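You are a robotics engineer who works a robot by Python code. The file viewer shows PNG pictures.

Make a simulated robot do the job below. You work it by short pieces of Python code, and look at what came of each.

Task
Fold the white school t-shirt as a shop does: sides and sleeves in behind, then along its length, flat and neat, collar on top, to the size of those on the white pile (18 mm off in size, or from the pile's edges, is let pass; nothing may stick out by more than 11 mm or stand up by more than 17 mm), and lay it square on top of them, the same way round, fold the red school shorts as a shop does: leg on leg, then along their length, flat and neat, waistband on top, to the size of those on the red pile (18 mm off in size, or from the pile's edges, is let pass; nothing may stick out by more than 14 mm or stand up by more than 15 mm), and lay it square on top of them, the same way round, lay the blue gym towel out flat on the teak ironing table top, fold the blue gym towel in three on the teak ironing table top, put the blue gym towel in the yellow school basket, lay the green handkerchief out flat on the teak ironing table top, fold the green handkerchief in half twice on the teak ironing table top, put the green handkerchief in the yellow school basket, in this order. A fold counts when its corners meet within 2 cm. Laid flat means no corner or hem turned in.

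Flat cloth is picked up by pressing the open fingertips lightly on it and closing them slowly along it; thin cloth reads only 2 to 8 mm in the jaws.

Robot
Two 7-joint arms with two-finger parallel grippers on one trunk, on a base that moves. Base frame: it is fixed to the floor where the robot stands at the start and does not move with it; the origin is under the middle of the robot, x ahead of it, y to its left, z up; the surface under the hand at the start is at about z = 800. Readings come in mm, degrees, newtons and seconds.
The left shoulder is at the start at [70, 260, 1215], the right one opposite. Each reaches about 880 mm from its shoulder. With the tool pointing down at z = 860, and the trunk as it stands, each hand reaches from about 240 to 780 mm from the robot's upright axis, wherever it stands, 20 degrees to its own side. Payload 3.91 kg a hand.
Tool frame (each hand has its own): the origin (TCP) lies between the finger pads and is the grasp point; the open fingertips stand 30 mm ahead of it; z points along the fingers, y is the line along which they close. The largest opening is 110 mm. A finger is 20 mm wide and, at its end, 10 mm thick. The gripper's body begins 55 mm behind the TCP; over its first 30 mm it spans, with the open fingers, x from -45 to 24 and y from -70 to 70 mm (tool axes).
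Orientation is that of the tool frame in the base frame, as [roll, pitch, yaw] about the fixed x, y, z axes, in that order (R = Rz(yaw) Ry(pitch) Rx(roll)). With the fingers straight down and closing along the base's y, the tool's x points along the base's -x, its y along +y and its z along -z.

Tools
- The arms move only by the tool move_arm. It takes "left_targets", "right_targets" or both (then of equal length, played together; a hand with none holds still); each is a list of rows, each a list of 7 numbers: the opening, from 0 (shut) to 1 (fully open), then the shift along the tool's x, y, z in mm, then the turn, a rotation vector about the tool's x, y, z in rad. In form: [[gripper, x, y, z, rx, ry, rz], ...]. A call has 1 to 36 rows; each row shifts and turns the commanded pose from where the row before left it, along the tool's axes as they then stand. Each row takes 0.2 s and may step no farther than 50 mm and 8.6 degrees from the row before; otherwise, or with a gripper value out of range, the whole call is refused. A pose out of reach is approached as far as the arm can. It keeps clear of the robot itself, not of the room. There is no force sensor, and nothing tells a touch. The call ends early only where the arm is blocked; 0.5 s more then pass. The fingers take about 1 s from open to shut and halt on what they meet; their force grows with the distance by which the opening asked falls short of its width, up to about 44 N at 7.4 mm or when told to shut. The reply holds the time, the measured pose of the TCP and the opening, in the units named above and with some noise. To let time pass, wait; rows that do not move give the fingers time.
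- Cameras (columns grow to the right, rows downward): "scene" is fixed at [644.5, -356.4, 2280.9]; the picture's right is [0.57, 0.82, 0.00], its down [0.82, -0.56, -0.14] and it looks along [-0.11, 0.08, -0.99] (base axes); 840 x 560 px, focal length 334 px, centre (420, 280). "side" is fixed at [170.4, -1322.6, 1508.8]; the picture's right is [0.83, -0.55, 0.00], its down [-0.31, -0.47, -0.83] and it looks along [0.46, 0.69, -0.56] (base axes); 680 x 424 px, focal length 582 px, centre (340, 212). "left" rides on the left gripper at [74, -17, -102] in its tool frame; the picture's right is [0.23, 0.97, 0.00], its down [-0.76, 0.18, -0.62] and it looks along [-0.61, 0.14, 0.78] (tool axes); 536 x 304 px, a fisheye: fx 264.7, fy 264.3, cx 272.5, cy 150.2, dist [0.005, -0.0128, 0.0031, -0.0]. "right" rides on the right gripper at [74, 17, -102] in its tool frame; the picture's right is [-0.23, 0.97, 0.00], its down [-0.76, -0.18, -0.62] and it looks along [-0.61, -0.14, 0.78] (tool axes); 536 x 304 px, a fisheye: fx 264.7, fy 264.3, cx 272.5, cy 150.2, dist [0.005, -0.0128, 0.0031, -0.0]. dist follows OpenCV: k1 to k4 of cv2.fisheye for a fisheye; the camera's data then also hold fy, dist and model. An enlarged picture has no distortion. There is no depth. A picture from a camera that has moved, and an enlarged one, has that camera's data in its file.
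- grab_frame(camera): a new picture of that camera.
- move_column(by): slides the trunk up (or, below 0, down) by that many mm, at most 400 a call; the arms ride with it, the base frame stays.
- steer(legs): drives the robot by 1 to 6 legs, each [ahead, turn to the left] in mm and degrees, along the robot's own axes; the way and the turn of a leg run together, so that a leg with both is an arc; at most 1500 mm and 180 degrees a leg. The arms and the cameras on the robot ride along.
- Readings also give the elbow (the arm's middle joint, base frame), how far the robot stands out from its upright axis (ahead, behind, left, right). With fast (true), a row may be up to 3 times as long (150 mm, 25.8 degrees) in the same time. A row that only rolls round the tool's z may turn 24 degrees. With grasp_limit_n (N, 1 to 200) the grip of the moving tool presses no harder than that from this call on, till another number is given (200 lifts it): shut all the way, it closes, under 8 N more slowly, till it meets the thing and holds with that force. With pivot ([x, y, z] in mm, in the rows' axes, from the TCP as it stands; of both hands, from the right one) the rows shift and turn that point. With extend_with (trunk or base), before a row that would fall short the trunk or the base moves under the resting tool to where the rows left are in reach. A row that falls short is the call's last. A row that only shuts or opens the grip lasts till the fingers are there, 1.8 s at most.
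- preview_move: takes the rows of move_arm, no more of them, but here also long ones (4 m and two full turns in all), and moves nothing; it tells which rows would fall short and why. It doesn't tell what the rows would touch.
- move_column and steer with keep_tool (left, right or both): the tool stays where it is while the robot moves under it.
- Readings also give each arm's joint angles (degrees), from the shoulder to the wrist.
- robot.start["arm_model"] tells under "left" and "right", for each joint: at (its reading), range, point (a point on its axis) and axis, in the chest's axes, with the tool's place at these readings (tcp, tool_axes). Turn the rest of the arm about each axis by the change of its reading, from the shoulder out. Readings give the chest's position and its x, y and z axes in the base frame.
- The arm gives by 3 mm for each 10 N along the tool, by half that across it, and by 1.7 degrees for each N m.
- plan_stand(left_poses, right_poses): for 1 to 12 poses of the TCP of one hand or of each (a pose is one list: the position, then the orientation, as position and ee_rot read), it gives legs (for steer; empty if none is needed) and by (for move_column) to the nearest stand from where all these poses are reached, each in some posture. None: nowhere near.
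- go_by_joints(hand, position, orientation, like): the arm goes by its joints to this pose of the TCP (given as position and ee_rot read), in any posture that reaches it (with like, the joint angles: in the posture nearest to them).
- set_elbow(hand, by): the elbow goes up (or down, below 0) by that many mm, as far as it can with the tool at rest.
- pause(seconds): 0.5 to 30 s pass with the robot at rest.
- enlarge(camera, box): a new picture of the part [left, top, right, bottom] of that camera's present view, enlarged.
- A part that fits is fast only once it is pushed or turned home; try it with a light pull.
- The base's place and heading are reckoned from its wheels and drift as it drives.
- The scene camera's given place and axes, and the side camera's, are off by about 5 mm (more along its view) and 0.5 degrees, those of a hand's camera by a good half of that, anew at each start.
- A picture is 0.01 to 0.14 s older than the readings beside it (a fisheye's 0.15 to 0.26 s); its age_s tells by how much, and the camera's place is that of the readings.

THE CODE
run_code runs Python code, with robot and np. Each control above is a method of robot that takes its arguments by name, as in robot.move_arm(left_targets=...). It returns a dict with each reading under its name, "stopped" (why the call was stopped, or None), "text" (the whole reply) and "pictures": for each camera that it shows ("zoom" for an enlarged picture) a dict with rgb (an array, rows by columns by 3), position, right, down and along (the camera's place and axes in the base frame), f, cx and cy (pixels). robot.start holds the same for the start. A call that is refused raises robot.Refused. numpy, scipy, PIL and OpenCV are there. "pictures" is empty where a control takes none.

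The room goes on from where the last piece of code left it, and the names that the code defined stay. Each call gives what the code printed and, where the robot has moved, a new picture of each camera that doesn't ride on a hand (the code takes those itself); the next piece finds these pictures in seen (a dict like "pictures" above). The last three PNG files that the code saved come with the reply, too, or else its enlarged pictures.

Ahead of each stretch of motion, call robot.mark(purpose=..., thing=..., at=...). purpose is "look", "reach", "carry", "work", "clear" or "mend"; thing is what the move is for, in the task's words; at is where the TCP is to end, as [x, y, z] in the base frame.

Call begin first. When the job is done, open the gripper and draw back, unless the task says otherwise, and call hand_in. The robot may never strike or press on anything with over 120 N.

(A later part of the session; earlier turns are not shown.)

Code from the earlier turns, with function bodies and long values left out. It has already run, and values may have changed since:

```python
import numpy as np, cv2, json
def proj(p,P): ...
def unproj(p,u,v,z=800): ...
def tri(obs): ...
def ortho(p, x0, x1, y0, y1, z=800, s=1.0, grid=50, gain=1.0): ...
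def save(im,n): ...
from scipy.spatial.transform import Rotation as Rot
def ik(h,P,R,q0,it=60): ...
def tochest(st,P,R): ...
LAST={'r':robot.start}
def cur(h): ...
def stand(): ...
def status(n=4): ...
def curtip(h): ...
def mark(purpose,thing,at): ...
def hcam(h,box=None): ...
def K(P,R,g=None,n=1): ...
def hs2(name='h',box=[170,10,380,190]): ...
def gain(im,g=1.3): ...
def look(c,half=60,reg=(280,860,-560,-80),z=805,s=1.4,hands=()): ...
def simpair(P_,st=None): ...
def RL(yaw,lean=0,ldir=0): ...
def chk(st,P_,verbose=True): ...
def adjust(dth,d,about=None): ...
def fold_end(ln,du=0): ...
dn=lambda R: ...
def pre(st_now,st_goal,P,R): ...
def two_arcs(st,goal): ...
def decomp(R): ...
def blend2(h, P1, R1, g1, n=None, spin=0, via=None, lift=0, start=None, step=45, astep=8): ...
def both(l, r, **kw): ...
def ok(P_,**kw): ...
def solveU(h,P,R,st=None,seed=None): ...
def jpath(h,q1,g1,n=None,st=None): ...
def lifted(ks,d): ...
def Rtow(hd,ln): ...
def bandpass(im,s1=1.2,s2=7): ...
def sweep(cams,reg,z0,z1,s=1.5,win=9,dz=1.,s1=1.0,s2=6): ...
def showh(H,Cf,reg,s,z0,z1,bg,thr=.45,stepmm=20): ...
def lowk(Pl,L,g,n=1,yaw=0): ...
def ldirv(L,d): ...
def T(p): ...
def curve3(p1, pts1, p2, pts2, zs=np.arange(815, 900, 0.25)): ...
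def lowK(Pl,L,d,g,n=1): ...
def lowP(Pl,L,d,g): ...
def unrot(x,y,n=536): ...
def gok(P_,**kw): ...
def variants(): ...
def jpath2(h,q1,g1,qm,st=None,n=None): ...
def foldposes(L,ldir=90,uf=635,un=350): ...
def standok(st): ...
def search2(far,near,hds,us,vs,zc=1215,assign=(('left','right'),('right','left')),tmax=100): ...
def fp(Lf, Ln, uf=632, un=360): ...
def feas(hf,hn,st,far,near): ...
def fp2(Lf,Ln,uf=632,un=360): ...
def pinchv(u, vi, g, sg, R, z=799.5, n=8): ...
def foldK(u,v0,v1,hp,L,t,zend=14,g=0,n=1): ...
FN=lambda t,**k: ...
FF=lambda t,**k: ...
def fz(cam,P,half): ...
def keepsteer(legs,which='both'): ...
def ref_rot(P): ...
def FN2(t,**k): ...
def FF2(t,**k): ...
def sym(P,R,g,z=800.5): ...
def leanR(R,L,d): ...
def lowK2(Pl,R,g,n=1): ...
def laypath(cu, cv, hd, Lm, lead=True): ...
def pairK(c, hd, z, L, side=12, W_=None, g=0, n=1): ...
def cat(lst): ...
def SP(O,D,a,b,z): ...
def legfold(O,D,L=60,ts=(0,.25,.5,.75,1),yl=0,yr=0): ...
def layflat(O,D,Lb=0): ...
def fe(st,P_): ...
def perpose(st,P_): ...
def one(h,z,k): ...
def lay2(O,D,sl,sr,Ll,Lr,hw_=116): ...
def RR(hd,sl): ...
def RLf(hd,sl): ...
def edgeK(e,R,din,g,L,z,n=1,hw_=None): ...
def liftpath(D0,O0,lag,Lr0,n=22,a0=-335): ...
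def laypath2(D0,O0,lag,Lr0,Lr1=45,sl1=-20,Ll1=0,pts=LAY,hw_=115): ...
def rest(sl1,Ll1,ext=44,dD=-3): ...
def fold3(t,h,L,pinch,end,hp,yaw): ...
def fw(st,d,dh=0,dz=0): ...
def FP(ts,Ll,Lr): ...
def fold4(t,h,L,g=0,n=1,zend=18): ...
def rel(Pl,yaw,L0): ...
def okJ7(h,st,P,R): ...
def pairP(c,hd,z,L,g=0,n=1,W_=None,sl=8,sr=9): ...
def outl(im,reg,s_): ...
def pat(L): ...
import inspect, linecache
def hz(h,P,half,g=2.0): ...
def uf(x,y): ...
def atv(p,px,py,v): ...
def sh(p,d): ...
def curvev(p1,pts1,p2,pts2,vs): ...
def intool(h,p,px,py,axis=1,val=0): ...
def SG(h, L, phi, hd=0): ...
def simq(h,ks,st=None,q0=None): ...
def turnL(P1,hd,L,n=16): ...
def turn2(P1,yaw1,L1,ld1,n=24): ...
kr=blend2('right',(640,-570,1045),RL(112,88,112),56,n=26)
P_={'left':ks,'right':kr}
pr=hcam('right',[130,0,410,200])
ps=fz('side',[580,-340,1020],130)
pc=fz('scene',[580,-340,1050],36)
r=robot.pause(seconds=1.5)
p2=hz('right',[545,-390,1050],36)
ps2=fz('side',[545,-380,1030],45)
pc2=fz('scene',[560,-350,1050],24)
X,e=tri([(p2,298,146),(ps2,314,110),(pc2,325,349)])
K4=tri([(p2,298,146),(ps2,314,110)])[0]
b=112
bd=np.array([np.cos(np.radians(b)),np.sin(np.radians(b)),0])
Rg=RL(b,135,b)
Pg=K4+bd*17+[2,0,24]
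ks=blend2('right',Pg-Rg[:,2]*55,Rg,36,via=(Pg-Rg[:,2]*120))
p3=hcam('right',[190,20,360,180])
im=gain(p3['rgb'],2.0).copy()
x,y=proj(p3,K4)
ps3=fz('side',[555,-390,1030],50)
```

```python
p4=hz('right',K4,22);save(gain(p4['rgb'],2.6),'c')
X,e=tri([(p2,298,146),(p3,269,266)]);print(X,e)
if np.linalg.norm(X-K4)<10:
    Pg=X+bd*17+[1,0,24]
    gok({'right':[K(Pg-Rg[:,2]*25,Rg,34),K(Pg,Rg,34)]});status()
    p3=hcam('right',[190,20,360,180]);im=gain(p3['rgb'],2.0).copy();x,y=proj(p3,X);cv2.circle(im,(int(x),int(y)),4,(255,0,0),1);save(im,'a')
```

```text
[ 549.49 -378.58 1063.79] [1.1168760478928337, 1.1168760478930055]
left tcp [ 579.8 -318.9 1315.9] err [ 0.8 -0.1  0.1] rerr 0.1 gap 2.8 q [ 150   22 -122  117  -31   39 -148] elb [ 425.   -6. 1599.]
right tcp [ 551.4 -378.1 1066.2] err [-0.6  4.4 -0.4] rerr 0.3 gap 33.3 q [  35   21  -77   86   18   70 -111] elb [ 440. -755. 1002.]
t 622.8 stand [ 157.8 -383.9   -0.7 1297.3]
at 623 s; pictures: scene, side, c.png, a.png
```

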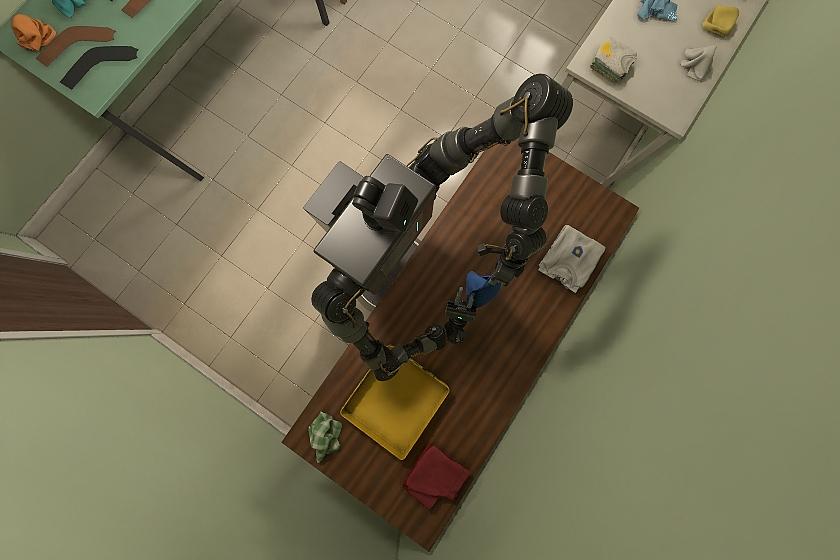

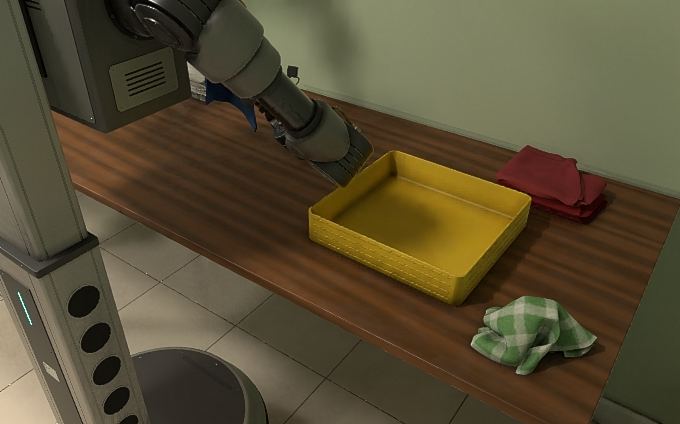

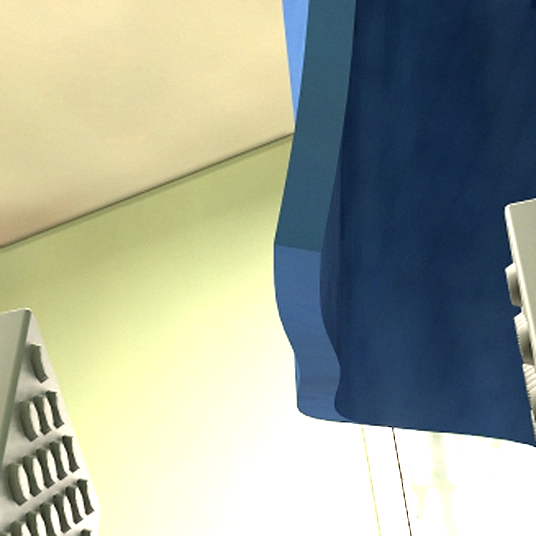

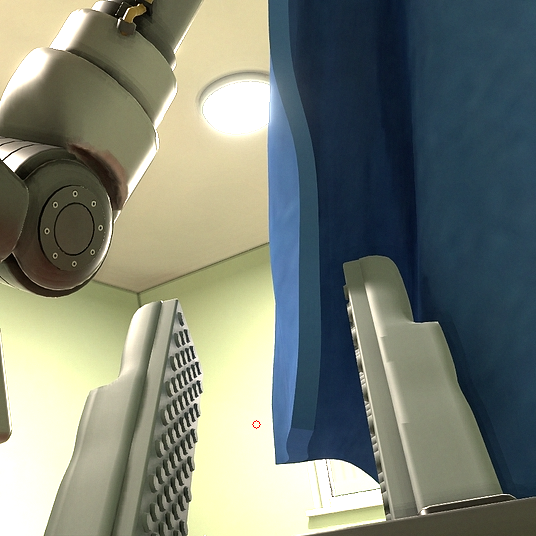

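```python
Pc=curtip('right')+Rg[:,1]*3*np.sign(Rg[0,1])
gok({'right':[K(Pc,Rg,0,4),K(Pc,Rg,0,2)]});o=status();assert o['right'][2]>1
def slerpK(h,P1,R1,n,via=None,g=0):
    from scipy.spatial.transform import Slerp
    P0=curtip(h);sl=Slerp([0,1],Rot.from_matrix([cur(h)[1],R1]));ks=[];P1=np.array(P1,float)
    for i in range(1,n+1):
        t=i/n;s=t*t*(3-2*t)*.5+t*.5
        P=P0+(P1-P0)*s if via is None else (1-s)**2*P0+2*s*(1-s)*np.array(via,float)+s*s*P1
        ks.append(K(P,sl(t).as_matrix(),g))
    return ks
mark('work','blue gym towel',[800,-385,1230])
P_={'left':slerpK('left',(800,-291,1215),SG('left',72,0),16,via=(660,-290,1275)),'right':slerpK('right',(800,-479,1215),SG('right',57,0),16,via=(650,-450,1150))}
print([round(np.linalg.norm((a[0]+a[1][:,2]*30)-(b[0]+b[1][:,2]*30))) for a,b in zip(P_['left'],P_['right'])],simpair(P_))
gok(P_);r=robot.pause(seconds=1.0);LAST['r']=r;status()
ps=fz('side',[800,-385,1020],130);save(gain(ps['rgb'],1.7),'b')
pc=fz('scene',[800,-385,1100],50);save(gain(pc['rgb'],1.8),'c');hs2('a',[130,0,410,200])
```

```text
left tcp [ 579.7 -318.5 1315.9] err [0.7 0.3 0.1] rerr 0.1 gap 2.8 q [ 150   22 -122  117  -31   39 -148] elb [ 425.   -6. 1599.]
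right tcp [ 554.5 -379.3 1067.6] err [-0.3  2.1  1. ] rerr 0.2 gap 3.8 q [  35   21  -77   86   18   71 -111] elb [ 439. -755. 1001.]
t 631.4 stand [ 157.7 -383.7   -0.7 1297.3]
[201, 197, 192, 187, 183, 180, 178, 176, 176, 176, 178, 179, 181, 184, 186, 188] [186, 182, 177, 172, 169, 166, 163, 162, 162, 163, 164, 166, 168, 170, 172, 174]
left tcp [ 799.9 -262.7 1224.9] err [-0.1 -0.2  0.6] rerr 0.5 gap 2.8 q [  98   39 -104   79  -11   49  -99] elb [ 544.   86. 1330.]
right tcp [ 798.  -502.7 1231.4] err [-2.   1.5  0.1] rerr 0.3 gap 3.8 q [ 104   32 -102   75  -34   47 -108] elb [ 549. -824. 1375.]
t 636.0 stand [ 156.7 -385.1   -0.7 1296.3]
at 637 s; pictures: scene, side, b.png, c.png, a.png
```

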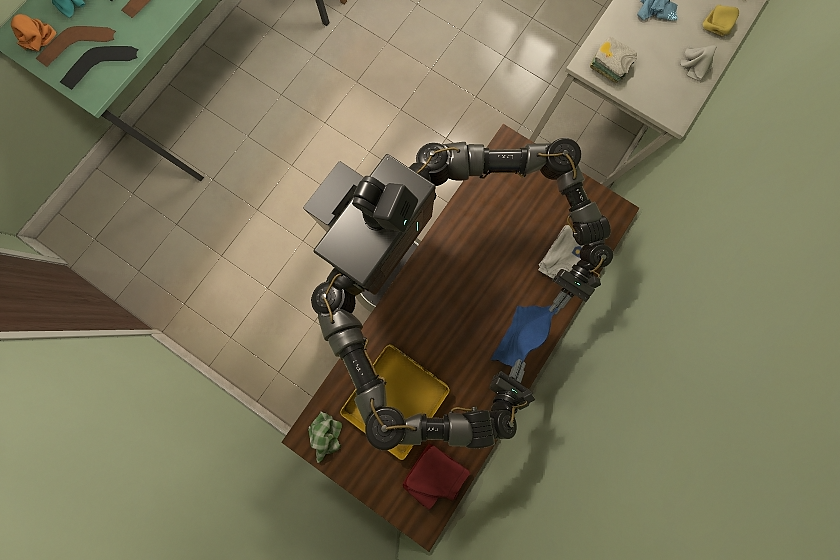

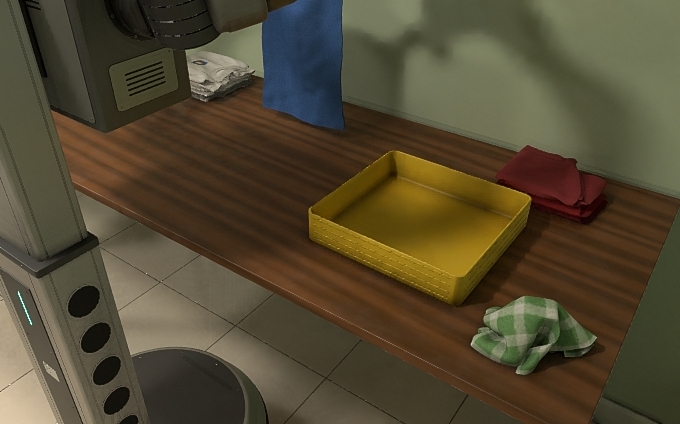

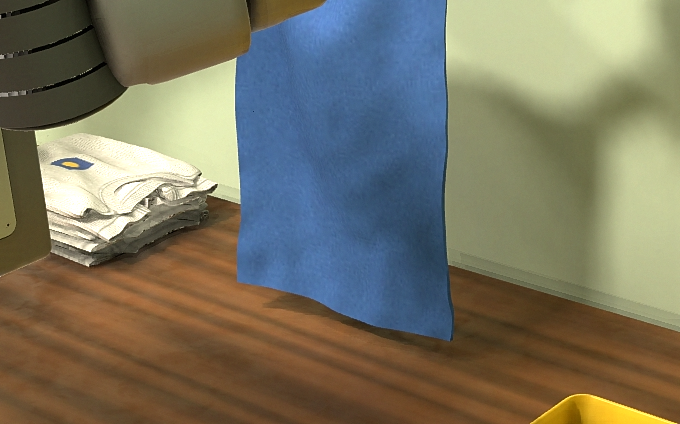

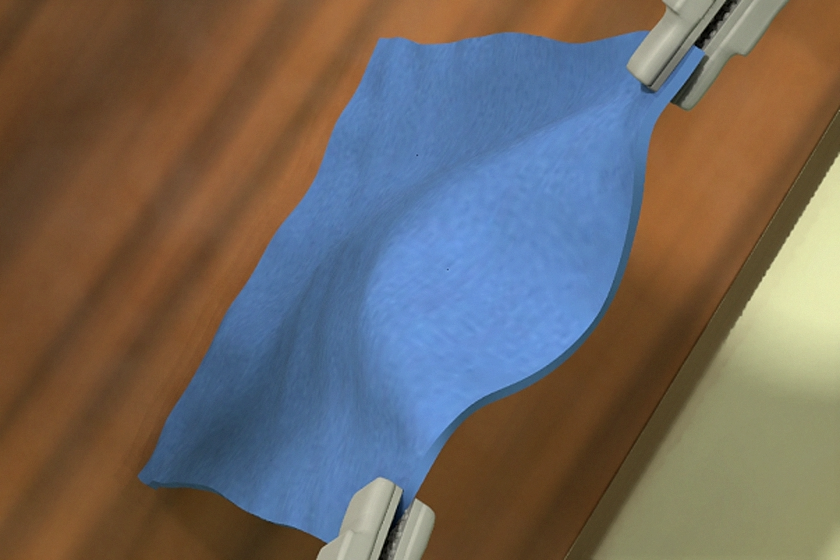

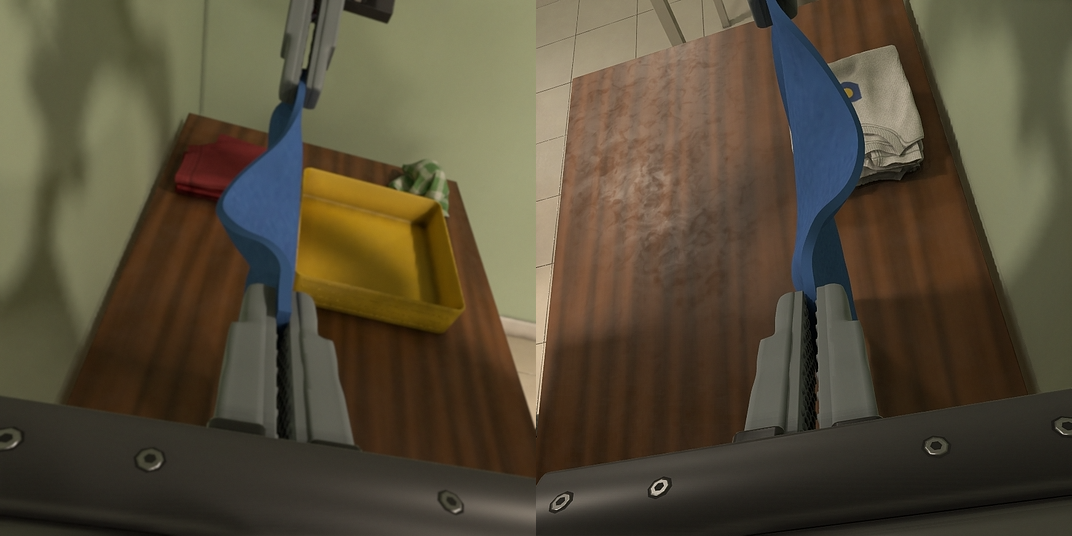

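```python
A_=tri([(ps,238,282),(pc,379,39)]);B_=tri([(ps,452,340),(pc,142,478)]);print(A_,B_,np.linalg.norm(A_[0]-B_[0]))
def endR(h,gam,L=52,fw=1):
    # fingers lean L toward the inward direction swung by gam toward +u (fw=1) or -u (fw=-1); jaws in that plane
    s=1 if h=='left' else -1;hd=-90*s+s*gam*fw
    return hd
vc=-385;st0=stand()
for tz in(1297,1220,1150):
    st=(st0[0],st0[1],st0[2],tz);print('trunk',tz)
    T_={'start':{'left':[K((850,vc+100,1170),SG('left',72,0),0)],'right':[K((850,vc-100,1170),SG('right',57,0),0)]},
     'end':{'left':[K((472,vc+100,811),RL(-150,52,-60),0)],'right':[K((472,vc-100,811),RL(145,52,55),0)]},
     'pinch near':{'left':[K((472,vc+105,801),RL(35,0,0),0)],'right':[K((472,vc-105,801),RL(-35,0,0),0)]},
     'end1':{'left':[K((695,vc+105,815),RL(145,50,-125),0)],'right':[K((695,vc-105,815),RL(-145,50,125),0)]},
     'pinch far':{'left':[K((820,vc+105,801),RL(145,0,0),0)],'right':[K((820,vc-105,801),RL(-145,0,0),0)]},
     'end2':{'left':[K((595,vc+105,820),RL(35,50,-55),0)],'right':[K((595,vc-105,820),RL(-35,50,55),0)]}}
    for k,P_ in T_.items():
        o=chk(st,P_,False);print(' ',k,{h:[np.degrees(A[0]).round().astype(int).tolist() for A in o[h][:1]] for h in o})
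```

```text
(array([ 788.11, -248.35,  829.06]), [2.058237872617481, 2.0582378726176143]) (array([ 809.07, -508.69,  827.56]), [1.7028941033040417, 1.7028941033041707]) 261.1843702524466
trunk 1297
  start {'left': [[91, 31, -100, 60, -17, 59, -109]], 'right': [[100, 24, -108, 57, -32, 57, -115]]}
  end {'left': [[40, 49, -117, 124, 25, -29, 125]], 'right': [[37, 47, -115, 124, 29, -33, 123]]}
  pinch near {'left': [[84, 2, -135, 120, -51, -26, 56]], 'right': [[84, 1, -135, 119, -51, -25, 55]]}
  end1 {'left': [[72, 11, -128, 39, -35, 66, 107]], 'right': [[72, 8, -129, 36, -35, 69, 107]]}
  pinch far {'left': [], 'right': []}
  end2 {'left': [[59, 44, -120, 114, 13, -28, -30]], 'right': [[59, 43, -120, 113, 12, -28, -29]]}
trunk 1220
  start {'left': [[98, 32, -99, 61, -21, 60, -105]], 'right': [[107, 23, -108, 54, -36, 62, -112]]}
  end {'left': [[41, 54, -109, 137, 16, -39, 127]], 'right': [[31, 53, -98, 138, 16, -43, 124]]}
  pinch near {'left': [[95, 2, -131, 130, -54, -21, 66]], 'right': [[95, 1, -130, 129, -54, -20, 65]]}
  end1 {'left': [[82, 18, -122, 58, -39, 60, 111]], 'right': [[82, 15, -123, 55, -40, 61, 110]]}
  pinch far {'left': [[87, -6, -135, 38, -57, 31, 111]], 'right': [[86, -10, -137, 32, -57, 35, 109]]}
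  end2 {'left': [[68, 48, -118, 126, 4, -34, -23]], 'right': [[68, 46, -118, 125, 2, -34, -22]]}
trunk 1150
  start {'left': [[105, 30, -98, 58, -24, 63, -101]], 'right': [[113, 20, -110, 47, -39, 69, -111]]}
  end {'left': [], 'right': []}
  pinch near {'left': [[105, 3, -125, 138, -55, -13, 72]], 'right': [[105, 2, -124, 137, -55, -12, 71]]}
  end1 {'left': [[89, 22, -119, 67, -42, 58, 116]], 'right': [[89, 20, -120, 65, -43, 59, 115]]}
  pinch far {'left': [[96, -3, -132, 48, -60, 32, 113]], 'right': [[95, -6, -133, 44, -61, 34, 112]]}
  end2 {'left': [[79, 50, -117, 135, -8, -38, -10]], 'right': [[80, 48, -117, 134, -8, -37, -9]]}
at 637 s; pictures: none, as the robot has not moved
```

```python
def bodylow(P,R,g=0):
    # lowest point of gripper body, camera and finger ends, for fingertip point P
    pts=[(x,y,z) for x in(-45,24) for y in(-70,70) for z in(-85,-115)]+[(x,y,z) for x in(60,92) for y in(-35,35) for z in(-122,-155)]
    f=[(x,y,0) for x in(-10,10) for y in(-g/2-10,g/2+10)]
    return round(min(P[2]+R[2]@p for p in pts),1),round(min(P[2]+R[2]@p for p in f),1)
def follow(h,keys,st,q0=None,m=6):
    from scipy.spatial.transform import Slerp
    q=np.radians(LAST['r'][h+'_joint angles']) if q0 is None else q0;P0,R0=cur(h);okk=True
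    for k in keys:
        sl=Slerp([0,1],Rot.from_matrix([R0,k[1]]))
        for t in np.linspace(0,1,m+1)[1:]:
            q,o=ik(h,*tochest(st,P0+(k[0]-P0)*t,sl(t).as_matrix()),q);okk&=o
        P0,R0=k[0],k[1]
    return bool(okk),np.degrees(q).round().astype(int).tolist()
for tz in(1297,1230):
  st=(st0[0],st0[1],st0[2],tz)
  for u in(450,520,600):
    for L,phi in((55,30),(55,45),(55,60),(40,45)):
        R=SG('left',L,phi);print(tz,u,L,phi,follow('left',[K((700,vc+100,1000),SG('left',65,10),0),K((u,vc+100,815),R,0)],st),bodylow(np.array([0,0,815.]),R),R[:,2].round(2))
for tz in(1297,1230):
  st=(st0[0],st0[1],st0[2],tz)
  print('away',tz,follow('left',[K((440,vc+100,1190),SG('left',72,0),0)],st),follow('left',[K((440,vc+100,1190),SG('left',72,0),0),K((600,vc+100,1050),SG('left',65,-30),0),K((815,vc+100,812),RL(-5,52,-95),0)],st),follow('right',[K((440,vc-100,1190),SG('right',57,0),0),K((600,vc-100,1050),SG('right',55,-30),0),K((815,vc-100,812),RL(10,52,100),0)],st))
```

```text
1297 450 55 30 (True, [62, 46, -132, 116, 9, -3, -172]) (np.float64(803.2), np.float64(803.8)) [ 0.   -0.82 -0.57]
1297 450 55 45 (False, [73, 36, -147, 114, 16, -3, -172]) (np.float64(797.1), np.float64(803.4)) [ 0.   -0.82 -0.57]
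1297 450 55 60 (False, [79, 30, -147, 116, 10, -7, -172]) (np.float64(795.7), np.float64(803.8)) [ 0.   -0.82 -0.57]
1297 450 40 45 (False, [77, 33, -147, 124, 7, -22, -172]) (np.float64(827.8), np.float64(805.9)) [ 0.   -0.64 -0.77]
1297 520 55 30 (True, [67, 43, -131, 108, 6, 5, -164]) (np.float64(803.2), np.float64(803.8)) [ 0.   -0.82 -0.57]
1297 520 55 45 (False, [75, 35, -147, 107, 19, 5, -172]) (np.float64(797.1), np.float64(803.4)) [ 0.   -0.82 -0.57]
1297 520 55 60 (False, [79, 30, -147, 104, 15, 6, -172]) (np.float64(795.7), np.float64(803.8)) [ 0.   -0.82 -0.57]
1297 520 40 45 (True, [76, 37, -135, 115, -5, -11, -169]) (np.float64(827.8), np.float64(805.9)) [ 0.   -0.64 -0.77]
1297 600 55 30 (True, [70, 38, -129, 95, 4, 16, -158]) (np.float64(803.2), np.float64(803.8)) [ 0.   -0.82 -0.57]
1297 600 55 45 (True, [71, 37, -131, 95, 6, 16, -171]) (np.float64(797.1), np.float64(803.4)) [ 0.   -0.82 -0.57]
1297 600 55 60 (False, [78, 29, -147, 91, 21, 17, -172]) (np.float64(795.7), np.float64(803.8)) [ 0.   -0.82 -0.57]
1297 600 40 45 (True, [80, 33, -134, 102, -6, 2, -165]) (np.float64(827.8), np.float64(805.9)) [ 0.   -0.64 -0.77]
1230 450 55 30 (True, [69, 51, -130, 128, 2, -8, -168]) (np.float64(803.2), np.float64(803.8)) [ 0.   -0.82 -0.57]
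1230 450 55 45 (False, [82, 41, -147, 127, 12, -8, -172]) (np.float64(797.1), np.float64(803.4)) [ 0.   -0.82 -0.57]
1230 450 55 60 (False, [88, 34, -147, 128, 7, -11, -172]) (np.float64(795.7), np.float64(803.8)) [ 0.   -0.82 -0.57]
1230 450 40 45 (True, [78, 43, -132, 134, -10, -25, -168]) (np.float64(827.8), np.float64(805.9)) [ 0.   -0.64 -0.77]
1230 520 55 30 (True, [74, 48, -129, 118, 0, 1, -161]) (np.float64(803.2), np.float64(803.8)) [ 0.   -0.82 -0.57]
1230 520 55 45 (False, [84, 40, -147, 118, 15, 1, -172]) (np.float64(797.1), np.float64(803.4)) [ 0.   -0.82 -0.57]
1230 520 55 60 (False, [89, 34, -147, 117, 10, 1, -172]) (np.float64(795.7), np.float64(803.8)) [ 0.   -0.82 -0.57]
1230 520 40 45 (True, [84, 40, -132, 124, -12, -13, -163]) (np.float64(827.8), np.float64(805.9)) [ 0.   -0.64 -0.77]
1230 600 55 30 (True, [78, 43, -127, 105, -2, 12, -155]) (np.float64(803.2), np.float64(803.8)) [ 0.   -0.82 -0.57]
1230 600 55 45 (True, [79, 42, -129, 105, 0, 12, -169]) (np.float64(797.1), np.float64(803.4)) [ 0.   -0.82 -0.57]
1230 600 55 60 (False, [88, 33, -147, 103, 15, 13, -172]) (np.float64(795.7), np.float64(803.8)) [ 0.   -0.82 -0.57]
1230 600 40 45 (True, [88, 36, -131, 111, -12, 0, -160]) (np.float64(827.8), np.float64(805.9)) [ 0.   -0.64 -0.77]
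away 1297 (False, [117, 66, -134, 144, -1, 18, -104]) (False, [64, 7, -126, 15, 0, 68, -28]) (False, [61, 1, -127, 2, 0, 79, -30])
away 1230 (False, [136, 65, -135, 144, -1, 23, -87]) (False, [77, 17, -128, 43, -1, 56, -25]) (False, [73, 10, -131, 28, 3, 68, -23])
at 637 s; pictures: none, as the robot has not moved
```

```python
for tz in(1297,1230):
  st=(st0[0],st0[1],st0[2],tz)
  for Lin in(20,30,40,50):
    s=''
    for F in(20,30,40,50):
        R=leanR(SG('left',Lin,0),F,0);f=follow('left',[K((700,vc+100,1000),leanR(SG('left',60,0),5,0),0),K((452,vc+100,815),R,0)],st)
        s+=' | %d %s J3 %d J4 %d J7 %d low %.0f'%(F,str(f[0])[0],f[1][2],f[1][3],f[1][6],bodylow(np.array([0,0,815.]),R)[0])
    print(tz,Lin,s)
```

```text
1297 20  | 20 T J3 -132 J4 133 J7 -125 low 852 | 30 F J3 -11 J4 136 J7 -172 low 836 | 40 F J3 -13 J4 141 J7 -172 low 819 | 50 F J3 -147 J4 125 J7 -172 low 803
1297 30  | 20 T J3 -126 J4 131 J7 -160 low 839 | 30 F J3 -147 J4 130 J7 -172 low 824 | 40 F J3 -147 J4 127 J7 -172 low 809 | 50 F J3 -147 J4 124 J7 -172 low 794
1297 40  | 20 T J3 -128 J4 128 J7 -167 low 825 | 30 F J3 -147 J4 126 J7 -172 low 811 | 40 F J3 -147 J4 123 J7 -172 low 798 | 50 F J3 -147 J4 119 J7 -172 low 785
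1297 50  | 20 T J3 -128 J4 122 J7 -168 low 810 | 30 F J3 -147 J4 120 J7 -172 low 798 | 40 F J3 -147 J4 115 J7 -172 low 786 | 50 F J3 -147 J4 105 J7 -172 low 774
1230 20  | 20 F J3 -147 J4 144 J7 -73 low 852 | 30 F J3 -147 J4 144 J7 -103 low 836 | 40 F J3 -112 J4 144 J7 -112 low 819 | 50 F J3 -88 J4 142 J7 -105 low 803
1230 30  | 20 T J3 -124 J4 142 J7 -142 low 839 | 30 T J3 -54 J4 143 J7 -172 low 824 | 40 F J3 -10 J4 144 J7 -172 low 809 | 50 F J3 -11 J4 144 J7 -172 low 794
1230 40  | 20 T J3 -124 J4 139 J7 -161 low 825 | 30 T J3 -10 J4 141 J7 -172 low 811 | 40 F J3 -1 J4 144 J7 -172 low 798 | 50 F J3 -4 J4 144 J7 -172 low 785
1230 50  | 20 T J3 -126 J4 134 J7 -166 low 810 | 30 F J3 3 J4 138 J7 -172 low 798 | 40 F J3 3 J4 144 J7 -172 low 786 | 50 F J3 0 J4 144 J7 -172 low 774
at 637 s; pictures: none, as the robot has not moved
```

```python
for tz in(1297,1200):
 for x in(430,500):
  st=(st0[0],st0[1],st0[2],tz)
  for Lin in(15,30,45):
    s=''
    for F in(20,30,40,50):
        R=leanR(SG('left',Lin,0),F,0);f=follow('left',[K((740,vc+100,1000),leanR(SG('left',60,0),5,0),0),K((st0[0]+x,vc+100,815),R,0)],st)
        s+=' | %d %s J3 %d J4 %d J7 %d low %.0f'%(F,str(f[0])[0],f[1][2],f[1][3],f[1][6],bodylow(np.array([0,0,815.]),R)[0])
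    print(tz,x,Lin,s)
```

```text
1297 430 15  | 20 T J3 -131 J4 117 J7 -104 low 857 | 30 T J3 -130 J4 120 J7 -115 low 841 | 40 T J3 -141 J4 120 J7 -163 low 824 | 50 F J3 -147 J4 116 J7 -172 low 807
1297 430 30  | 20 T J3 -129 J4 115 J7 -134 low 839 | 30 T J3 -128 J4 117 J7 -153 low 824 | 40 T J3 -146 J4 117 J7 -172 low 809 | 50 F J3 -147 J4 113 J7 -172 low 794
1297 430 45  | 20 T J3 -127 J4 109 J7 -148 low 818 | 30 T J3 -127 J4 111 J7 -161 low 804 | 40 T J3 -141 J4 110 J7 -172 low 792 | 50 F J3 -147 J4 104 J7 -172 low 780
1297 500 15  | 20 T J3 -130 J4 106 J7 -109 low 857 | 30 T J3 -130 J4 109 J7 -118 low 841 | 40 T J3 -130 J4 111 J7 -140 low 824 | 50 T J3 -145 J4 109 J7 -172 low 807
1297 500 30  | 20 T J3 -128 J4 104 J7 -130 low 839 | 30 T J3 -128 J4 107 J7 -144 low 824 | 40 T J3 -127 J4 108 J7 -162 low 809 | 50 F J3 -147 J4 106 J7 -172 low 794
1297 500 45  | 20 T J3 -126 J4 98 J7 -141 low 818 | 30 T J3 -126 J4 100 J7 -153 low 804 | 40 T J3 -126 J4 101 J7 -166 low 792 | 50 T J3 -143 J4 98 J7 -172 low 780
1200 430 15  | 20 T J3 -131 J4 129 J7 -85 low 857 | 30 T J3 -135 J4 133 J7 -79 low 841 | 40 T J3 -147 J4 135 J7 -34 low 824 | 50 T J3 -105 J4 134 J7 -112 low 807
1200 430 30  | 20 T J3 -127 J4 128 J7 -119 low 839 | 30 T J3 -126 J4 131 J7 -136 low 824 | 40 T J3 -121 J4 133 J7 -168 low 809 | 50 F J3 -147 J4 130 J7 -172 low 794
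1200 430 45  | 20 T J3 -125 J4 123 J7 -139 low 818 | 30 T J3 -125 J4 126 J7 -154 low 804 | 40 T J3 -125 J4 126 J7 -172 low 792 | 50 F J3 -147 J4 123 J7 -172 low 780
1200 500 15  | 20 T J3 -129 J4 117 J7 -97 low 857 | 30 T J3 -130 J4 122 J7 -98 low 841 | 40 T J3 -130 J4 124 J7 -104 low 824 | 50 T J3 -147 J4 125 J7 -147 low 807
1200 500 30  | 20 T J3 -126 J4 116 J7 -120 low 839 | 30 T J3 -126 J4 120 J7 -131 low 824 | 40 T J3 -125 J4 122 J7 -151 low 809 | 50 F J3 -147 J4 122 J7 -172 low 794
1200 500 45  | 20 T J3 -124 J4 111 J7 -134 low 818 | 30 T J3 -124 J4 114 J7 -147 low 804 | 40 T J3 -124 J4 116 J7 -161 low 792 | 50 T J3 -146 J4 115 J7 -172 low 780
at 637 s; pictures: none, as the robot has not moved
```

```python
pts=[(828,1212),(848,1200),(835,1180),(812,1155),(780,1122),(742,1086),(700,1046),(656,1003),(612,960),(570,917),(530,878),(496,848),(470,829),(452,819),(447,816)]
P_={'left':[],'right':[]}
for i,(u,z) in enumerate(pts):
    t=np.clip((i-2)/10,0,1);w=min(100.5,96+2.5*i)
    P_['left'].append(K((u,vc+w,z),SG('left',72-18*t,24*t),0));P_['right'].append(K((u,vc-w,z),SG('right',57-5*t,24*t),0))
print(simq('left',P_['left'])[-1],simq('right',P_['right'])[-1],simpair(P_),[bodylow(np.array([0,0,816.]),P_[h][-1][1]) for h in P_])
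mark('work','blue gym towel',[447,vc,833])
gok(P_,step=50);status()
look([640,vc,805],110,(380,900,-560,-210),803,1.6);hs2('a',[130,0,410,200])
```

```text
(True, [62, 46, -132, 118, 8, -5, -166]) (True, [57, 48, -121, 118, -3, -7, -166]) [178, 183, 187, 187, 187, 186, 186, 186, 186, 186, 185, 185, 185, 185, 185] [(np.float64(809.7), np.float64(805.3)), (np.float64(813.5), np.float64(805.6))]
left tcp [ 448.6 -259.1  831.2] err [ 1.6  1.1 -2.4] rerr 0.4 gap 2.8 q [  58   48 -126  117    3   -4 -167] elb [ 452.  136. 1136.]
right tcp [ 447.  -506.6  833.6] err [ 0.   2.6 -0.9] rerr 0.4 gap 3.9 q [  57   48 -122  118   -2   -7 -166] elb [ 444. -910. 1135.]
t 641.7 stand [ 157.9 -384.4   -0.7 1297. ]
at 642 s; pictures: scene, side, b.png, c.png, a.png
```

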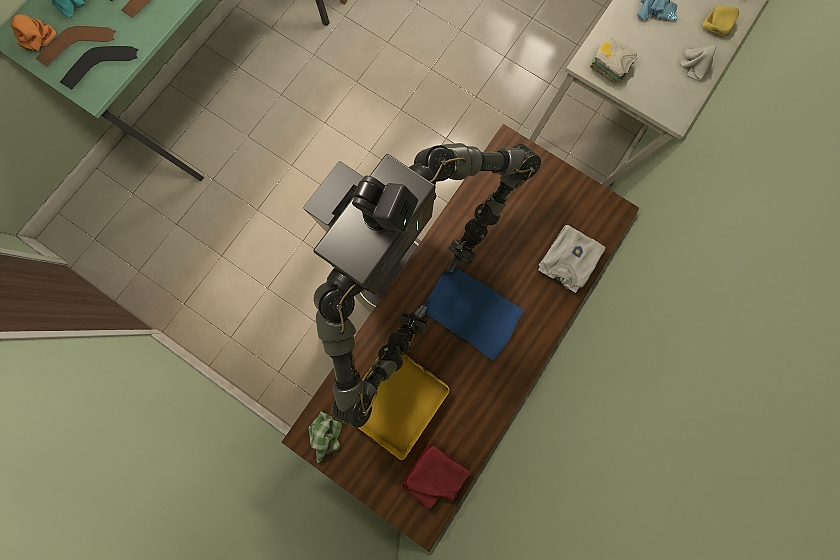

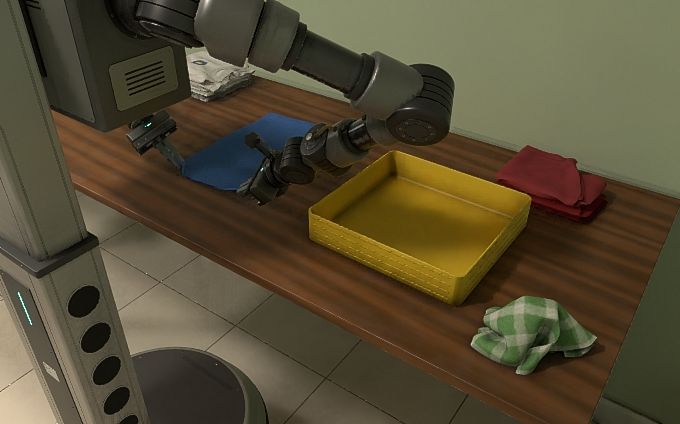

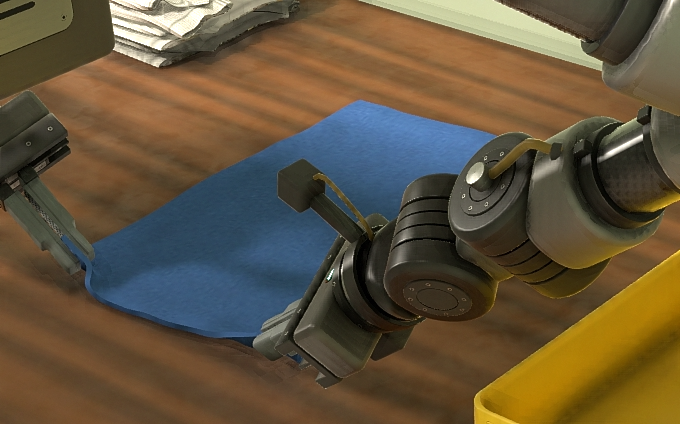

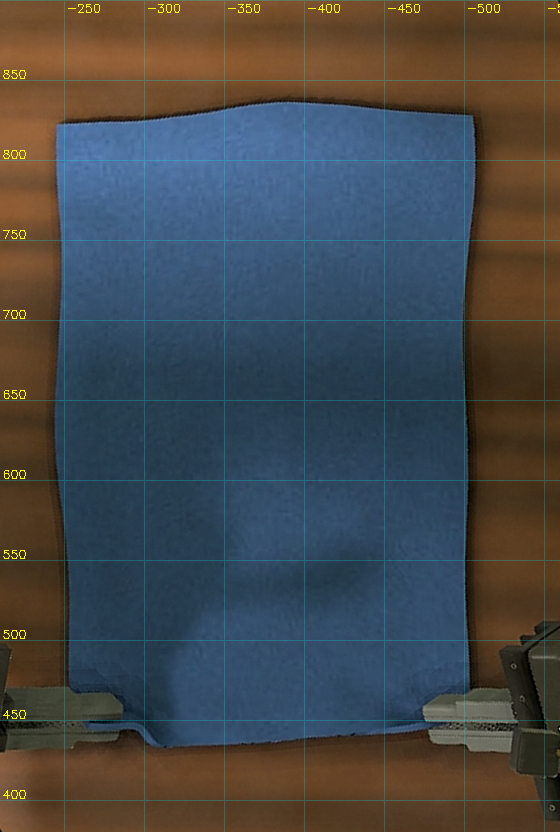

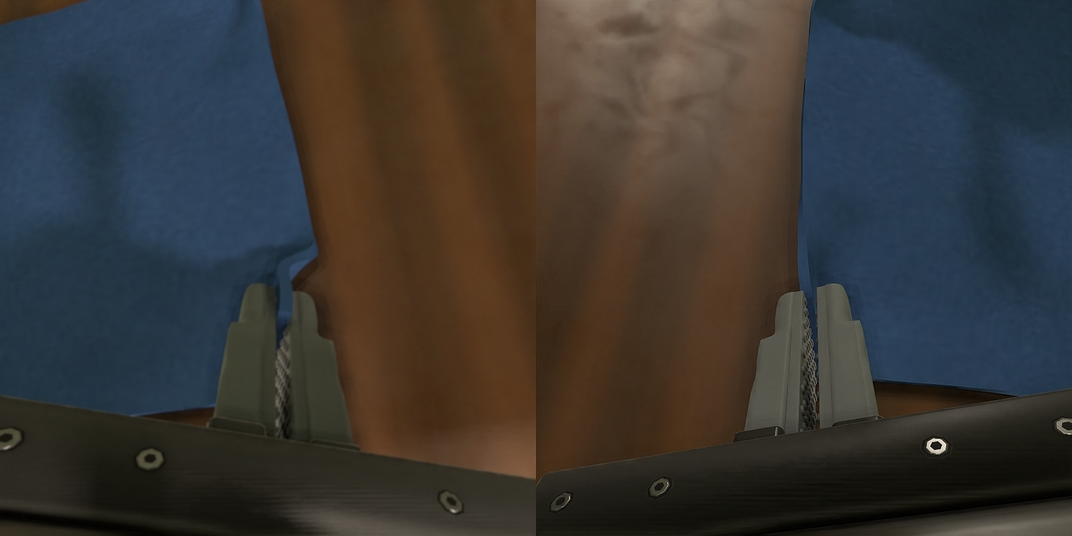

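```python
mark('clear','blue gym towel',[440,vc,925])
P_={}
for h,s in(('left',1),('right',-1)):
    P0=curtip(h);R=cur(h)[1]
    ks=[K(P0+[-3,0,2],R,14),K(P0+[-8,s*2,5],R,28),K(P0+[-13,s*16,7],R,32),K(P0+[-16,s*42,14],R,34)]
    ks+=blend2(h,(428,vc+s*135,895),RL(35*s,4,-90*s),40,n=22,spin=s,start=(P0+[-16,s*42,14],R,34),via=(425,vc+s*175,900))
    P_[h]=ks
print(simq('left',P_['left'])[-1],simq('right',P_['right'])[-1],simpair(P_))
gok(P_,astep=8.4);r=robot.pause(seconds=1.0);LAST['r']=r;status()
look([640,vc,805],110,(380,900,-560,-210),803,1.6);hs2('a',[130,0,410,200])
```

```text
(True, [103, -5, -147, 142, -33, -34, 68]) (True, [99, -1, -140, 142, -43, -32, 68]) [185, 189, 217, 269, 272, 275, 278, 282, 285, 288, 290, 292, 292, 292, 288, 271, 254, 236, 219, 202, 185, 170, 156, 143, 133, 124]
Traceback (most recent call last):
  File "code309", line 9, in <module>
    gok(P_,astep=8.4);r=robot.pause(seconds=1.0);LAST['r']=r;status()
    ~~~^^^^^^^^^^^^^^
  File "code119", line 3, in gok
    if not o: raise RuntimeError('preview: '+t[:400])
              ^^^^^^^^^^^^^^^^^^^^^^^^^^^^^^^^^^^^^^^
RuntimeError: preview: left hand would fall short: row 21 (row 21: joint 3, 4 at its end (1 is at the shoulder); short by 5.0 mm and 7.0 degrees; another posture of the arm reaches the last pose; with extend_with the robot looks for a place from which the rows are in reach)
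at 642 s; pictures: scene, side
```

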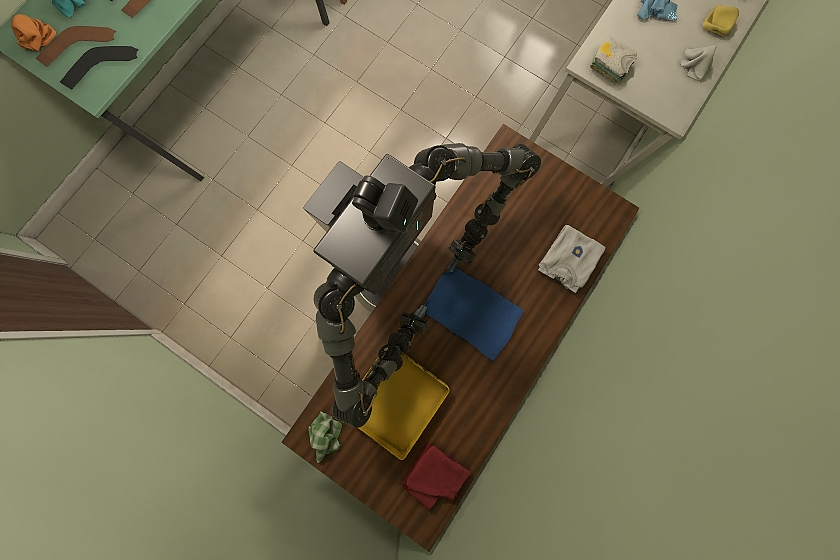

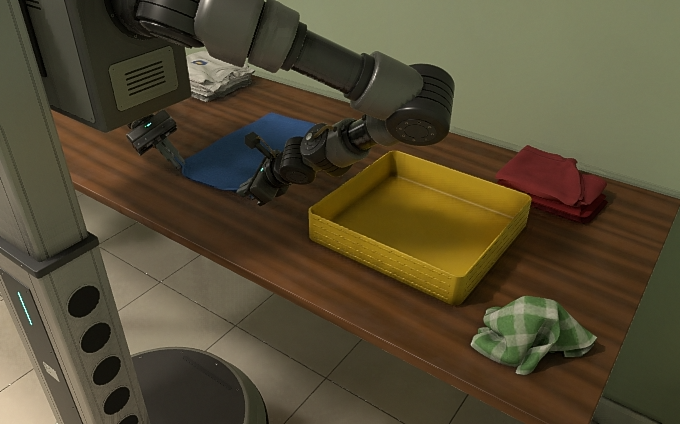

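```python
P_={}
for h,s in(('left',1),('right',-1)):
    P0=curtip(h);R=cur(h)[1]
    ks=[K(P0+[-3,0,2],R,14),K(P0+[-8,s*2,5],R,28),K(P0+[-13,s*16,7],R,32),K(P0+[-16,s*40,14],R,34)]
    ks+=blend2(h,(452,vc+s*128,862),RL(35*s,5,-110*s),40,n=22,spin=s,start=(P0+[-16,s*40,14],R,34),via=(440,vc+s*160,868))
    P_[h]=ks
print(simq('left',P_['left'])[-1],simq('right',P_['right'])[-1],min(simpair(P_)))
gok(P_,astep=8.4);r=robot.pause(seconds=1.0);LAST['r']=r;status()
look([640,vc,805],110,(380,900,-560,-210),803,1.6);hs2('a',[130,0,410,200])
```

```text
(True, [92, 8, -135, 134, -47, -28, 59]) (True, [90, 10, -131, 133, -52, -27, 57]) 112
left tcp [ 454.5 -255.5  891.3] err [ 1.6 -1.  -0.6] rerr 0.3 gap 40.2 q [  87   12 -127  134  -57  -27   59] elb [ 602.  -73. 1262.]
right tcp [ 451.8 -513.1  891.8] err [-1.1  2.4 -0.1] rerr 0.1 gap 39.7 q [  88   11 -127  133  -57  -27   58] elb [ 598. -699. 1264.]
t 648.9 stand [ 156.9 -384.6   -0.7 1294.8]
at 649 s; pictures: scene, side, b.png, c.png, a.png
```

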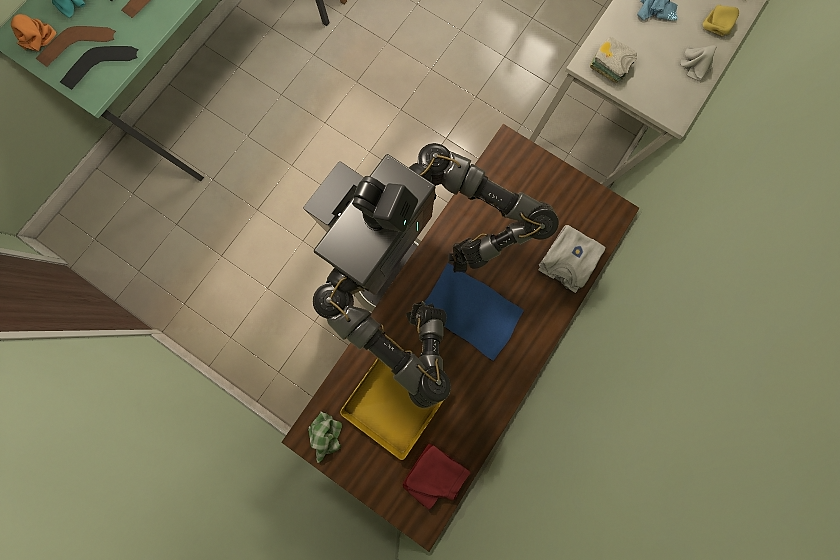

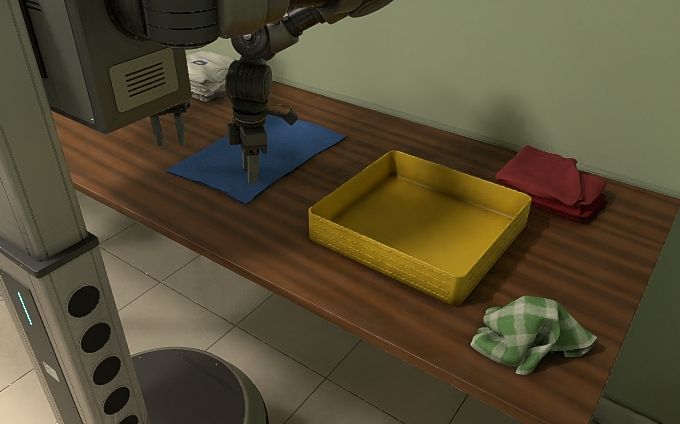

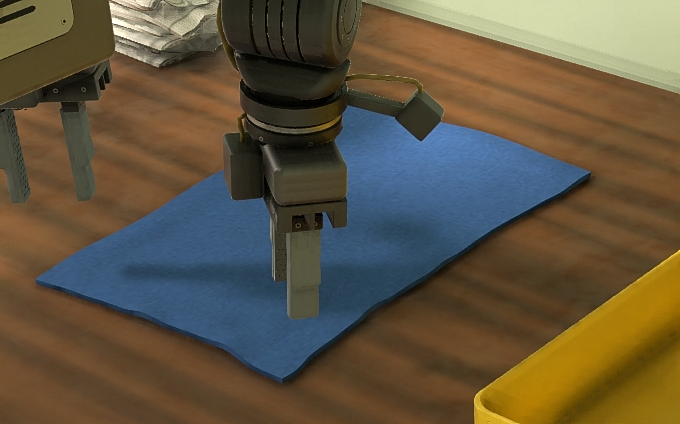

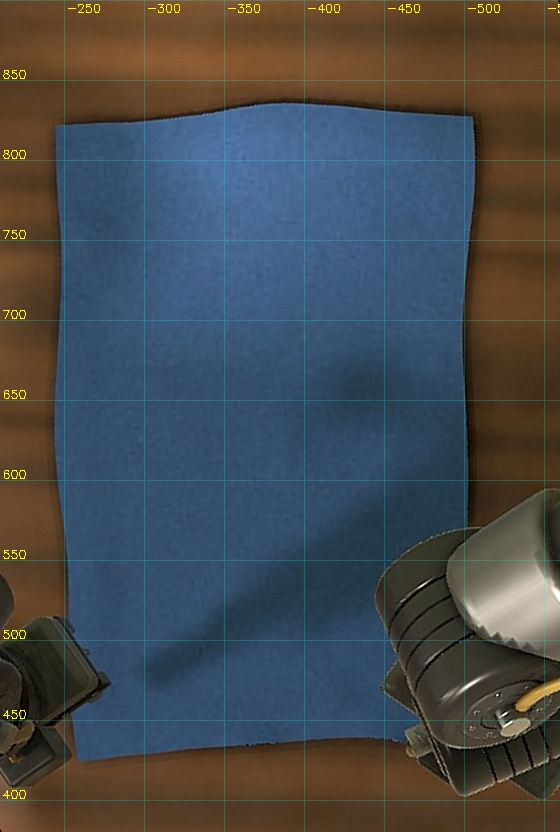

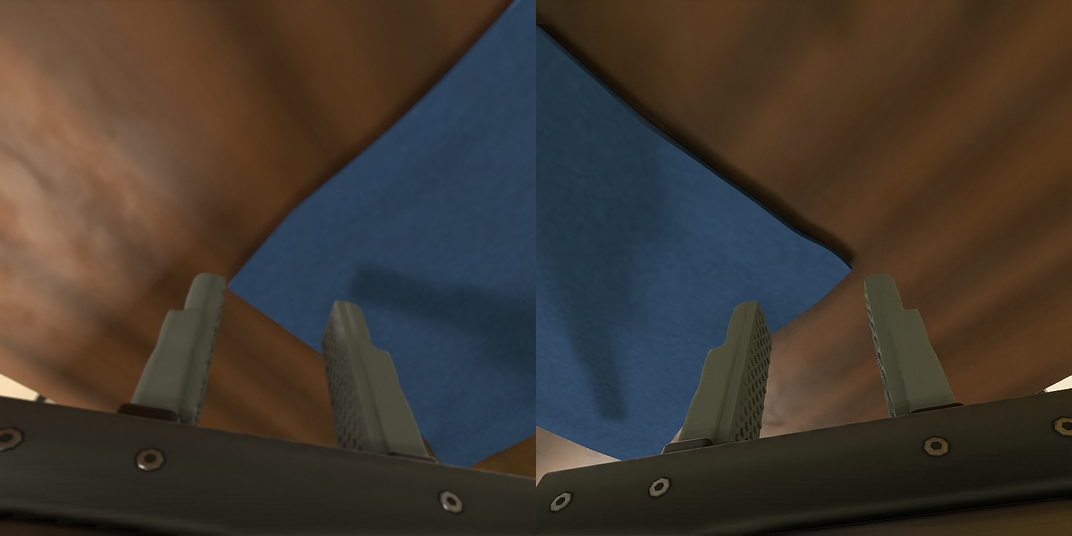

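```python
s=hs2('a',[130,0,410,200])
cl=unproj(s['left'],228,287,803.5);cr=unproj(s['right'],852-536,268,803.5);print(cl,cr)
psd=fz('side',[640,vc,805],110);print(unproj(psd,37,281,803.5),unproj(psd,282,378,803.5),unproj(psd,590,173,803.5))
save(np.hstack([ortho(hcam('left','raw'),400,600,-400,-200,803.5,2.5,20,1.6),ortho(hcam('right','raw'),400,600,-560,-360,803.5,2.5,20,1.6)]),'b')
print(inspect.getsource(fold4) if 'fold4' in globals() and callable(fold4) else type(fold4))
```

```text
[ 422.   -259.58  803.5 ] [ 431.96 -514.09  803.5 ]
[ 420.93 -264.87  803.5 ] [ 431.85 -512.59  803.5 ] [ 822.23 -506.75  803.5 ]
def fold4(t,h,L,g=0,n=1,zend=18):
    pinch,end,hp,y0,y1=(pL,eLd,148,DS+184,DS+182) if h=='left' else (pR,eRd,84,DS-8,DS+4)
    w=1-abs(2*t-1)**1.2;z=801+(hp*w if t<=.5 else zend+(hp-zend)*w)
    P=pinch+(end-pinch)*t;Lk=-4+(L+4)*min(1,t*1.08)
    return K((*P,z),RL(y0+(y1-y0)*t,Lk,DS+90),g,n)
at 649 s; pictures: a.png, b.png
```

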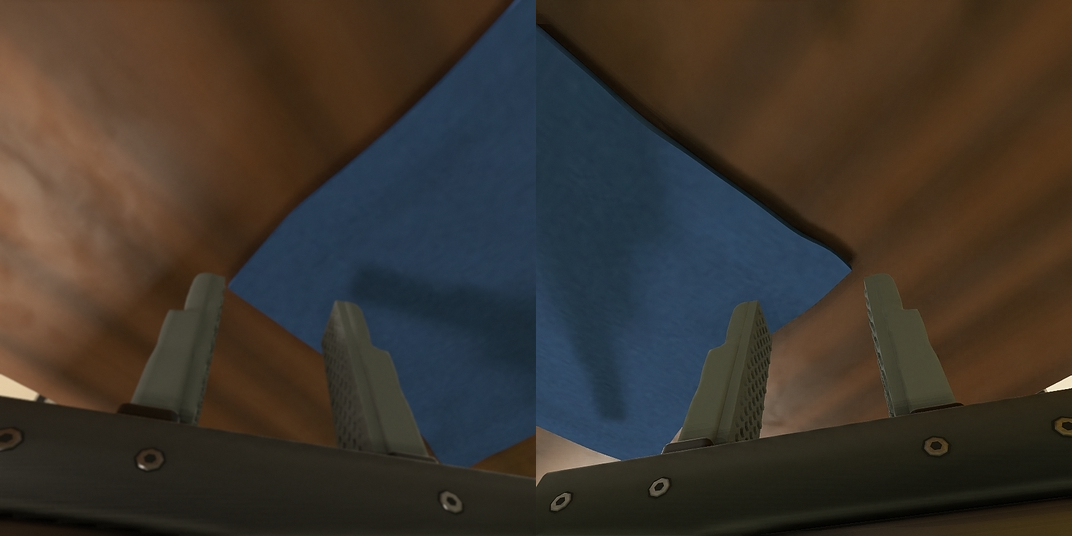

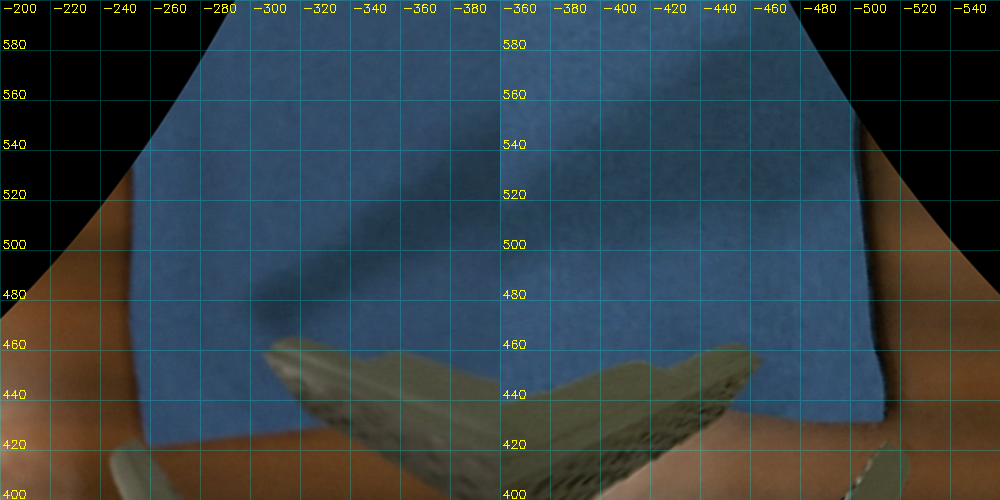

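```python
cnt=0
for i in range(300,60,-1):
    L_=linecache.getlines('code%d'%i)
    hit=[l for l in L_ if 'edgeK(' in l]
    if hit:
        print(i,''.join(hit)[:900]);cnt+=1
        if cnt>=4:break
```

```text
238     P_[h]=[edgeK(e_,R_,22,38,0,842,1,a),edgeK(e_,R_,22,38,1,818,1,a),edgeK(e_,R_,22,38,2,806,1,a),edgeK(e_,R_,22,38,2,799.3,1,a),edgeK(e_,R_,22,18,3,799.3,4,a),edgeK(e_,R_,22,5,4,799.3,4,a),edgeK(e_,R_,20,0,4,800.5,2,a)]

225 gok({'left':[edgeK(e_,R_,25,38,3,826),edgeK(e_,R_,25,38,3,810),edgeK(e_,R_,25,38,3,801),edgeK(e_,R_,25,18,5,801,4),edgeK(e_,R_,25,5,8,801,4),edgeK(e_,R_,23,0,8,802.5,2)]});status()

224     k0=edgeK(e_,R_,24,40,3,848);Pk=k0[0]+k0[1][:,2]*30
    o,t=ok({'left':a_+[edgeK(e_,R_,24,40,3,801.5),edgeK(e_,R_,24,5,8,801.5),edgeK(e_,R_,24,5,8,850)]});print(hw,o,t[:120])

223 k0=edgeK(e_,R_,24,40,3,848);Pk=k0[0]+k0[1][:,2]*30

at 649 s; pictures: none, as the robot has not moved
```

```python
def cpinch(e,yaw,a,din=26,g=40,z=800,zs=(835,812),gend=7):
    R_=RL(yaw,0,0)
    return [edgeK(e,R_,din,g,2,zz,1,a) for zz in zs]+[edgeK(e,R_,din,g,2,z+3,1,a),edgeK(e,R_,din,g,2,z,1,a),edgeK(e,R_,din,20,4,z,4,a),edgeK(e,R_,din,gend,6,z,4,a),edgeK(e,R_,din-gend/2,0,6,z+1,2,a)]
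mark('reach','blue gym towel near corners',[440,vc,831])
P_={'left':cpinch(cl[:2],37,-53),'right':cpinch(cr[:2],-33,57)}
print(simq('left',P_['left'])[-1],simq('right',P_['right'])[-1],min(simpair(P_)))
gok(P_);status();print(curtip('left'),curtip('right'))
s=hs2('a',[200,60,340,190]);save(gain(fz('side',[440,vc,810],60)['rgb'],1.6),'b')
```

```text
(True, [78, 5, -132, 128, -58, -41, 64]) (True, [78, 7, -131, 126, -56, -39, 55]) 75
left tcp [ 434.7 -276.2  833.1] err [ 1.1 -1.2  1.2] rerr 0.4 gap 4.5 q [  75    7 -127  128  -64  -41   64] elb [ 590. -104. 1178.]
right tcp [ 442.4 -494.9  832.5] err [-0.1  2.9  0.6] rerr 0.6 gap 2.3 q [  75    9 -126  126  -61  -39   54] elb [ 586. -686. 1180.]
t 657.4 stand [ 156.5 -384.4   -0.7 1294.9]
[ 435.54 -277.55  802.05] [ 444.21 -495.22  802.05]
at 657 s; pictures: scene, side, a.png, b.png
```

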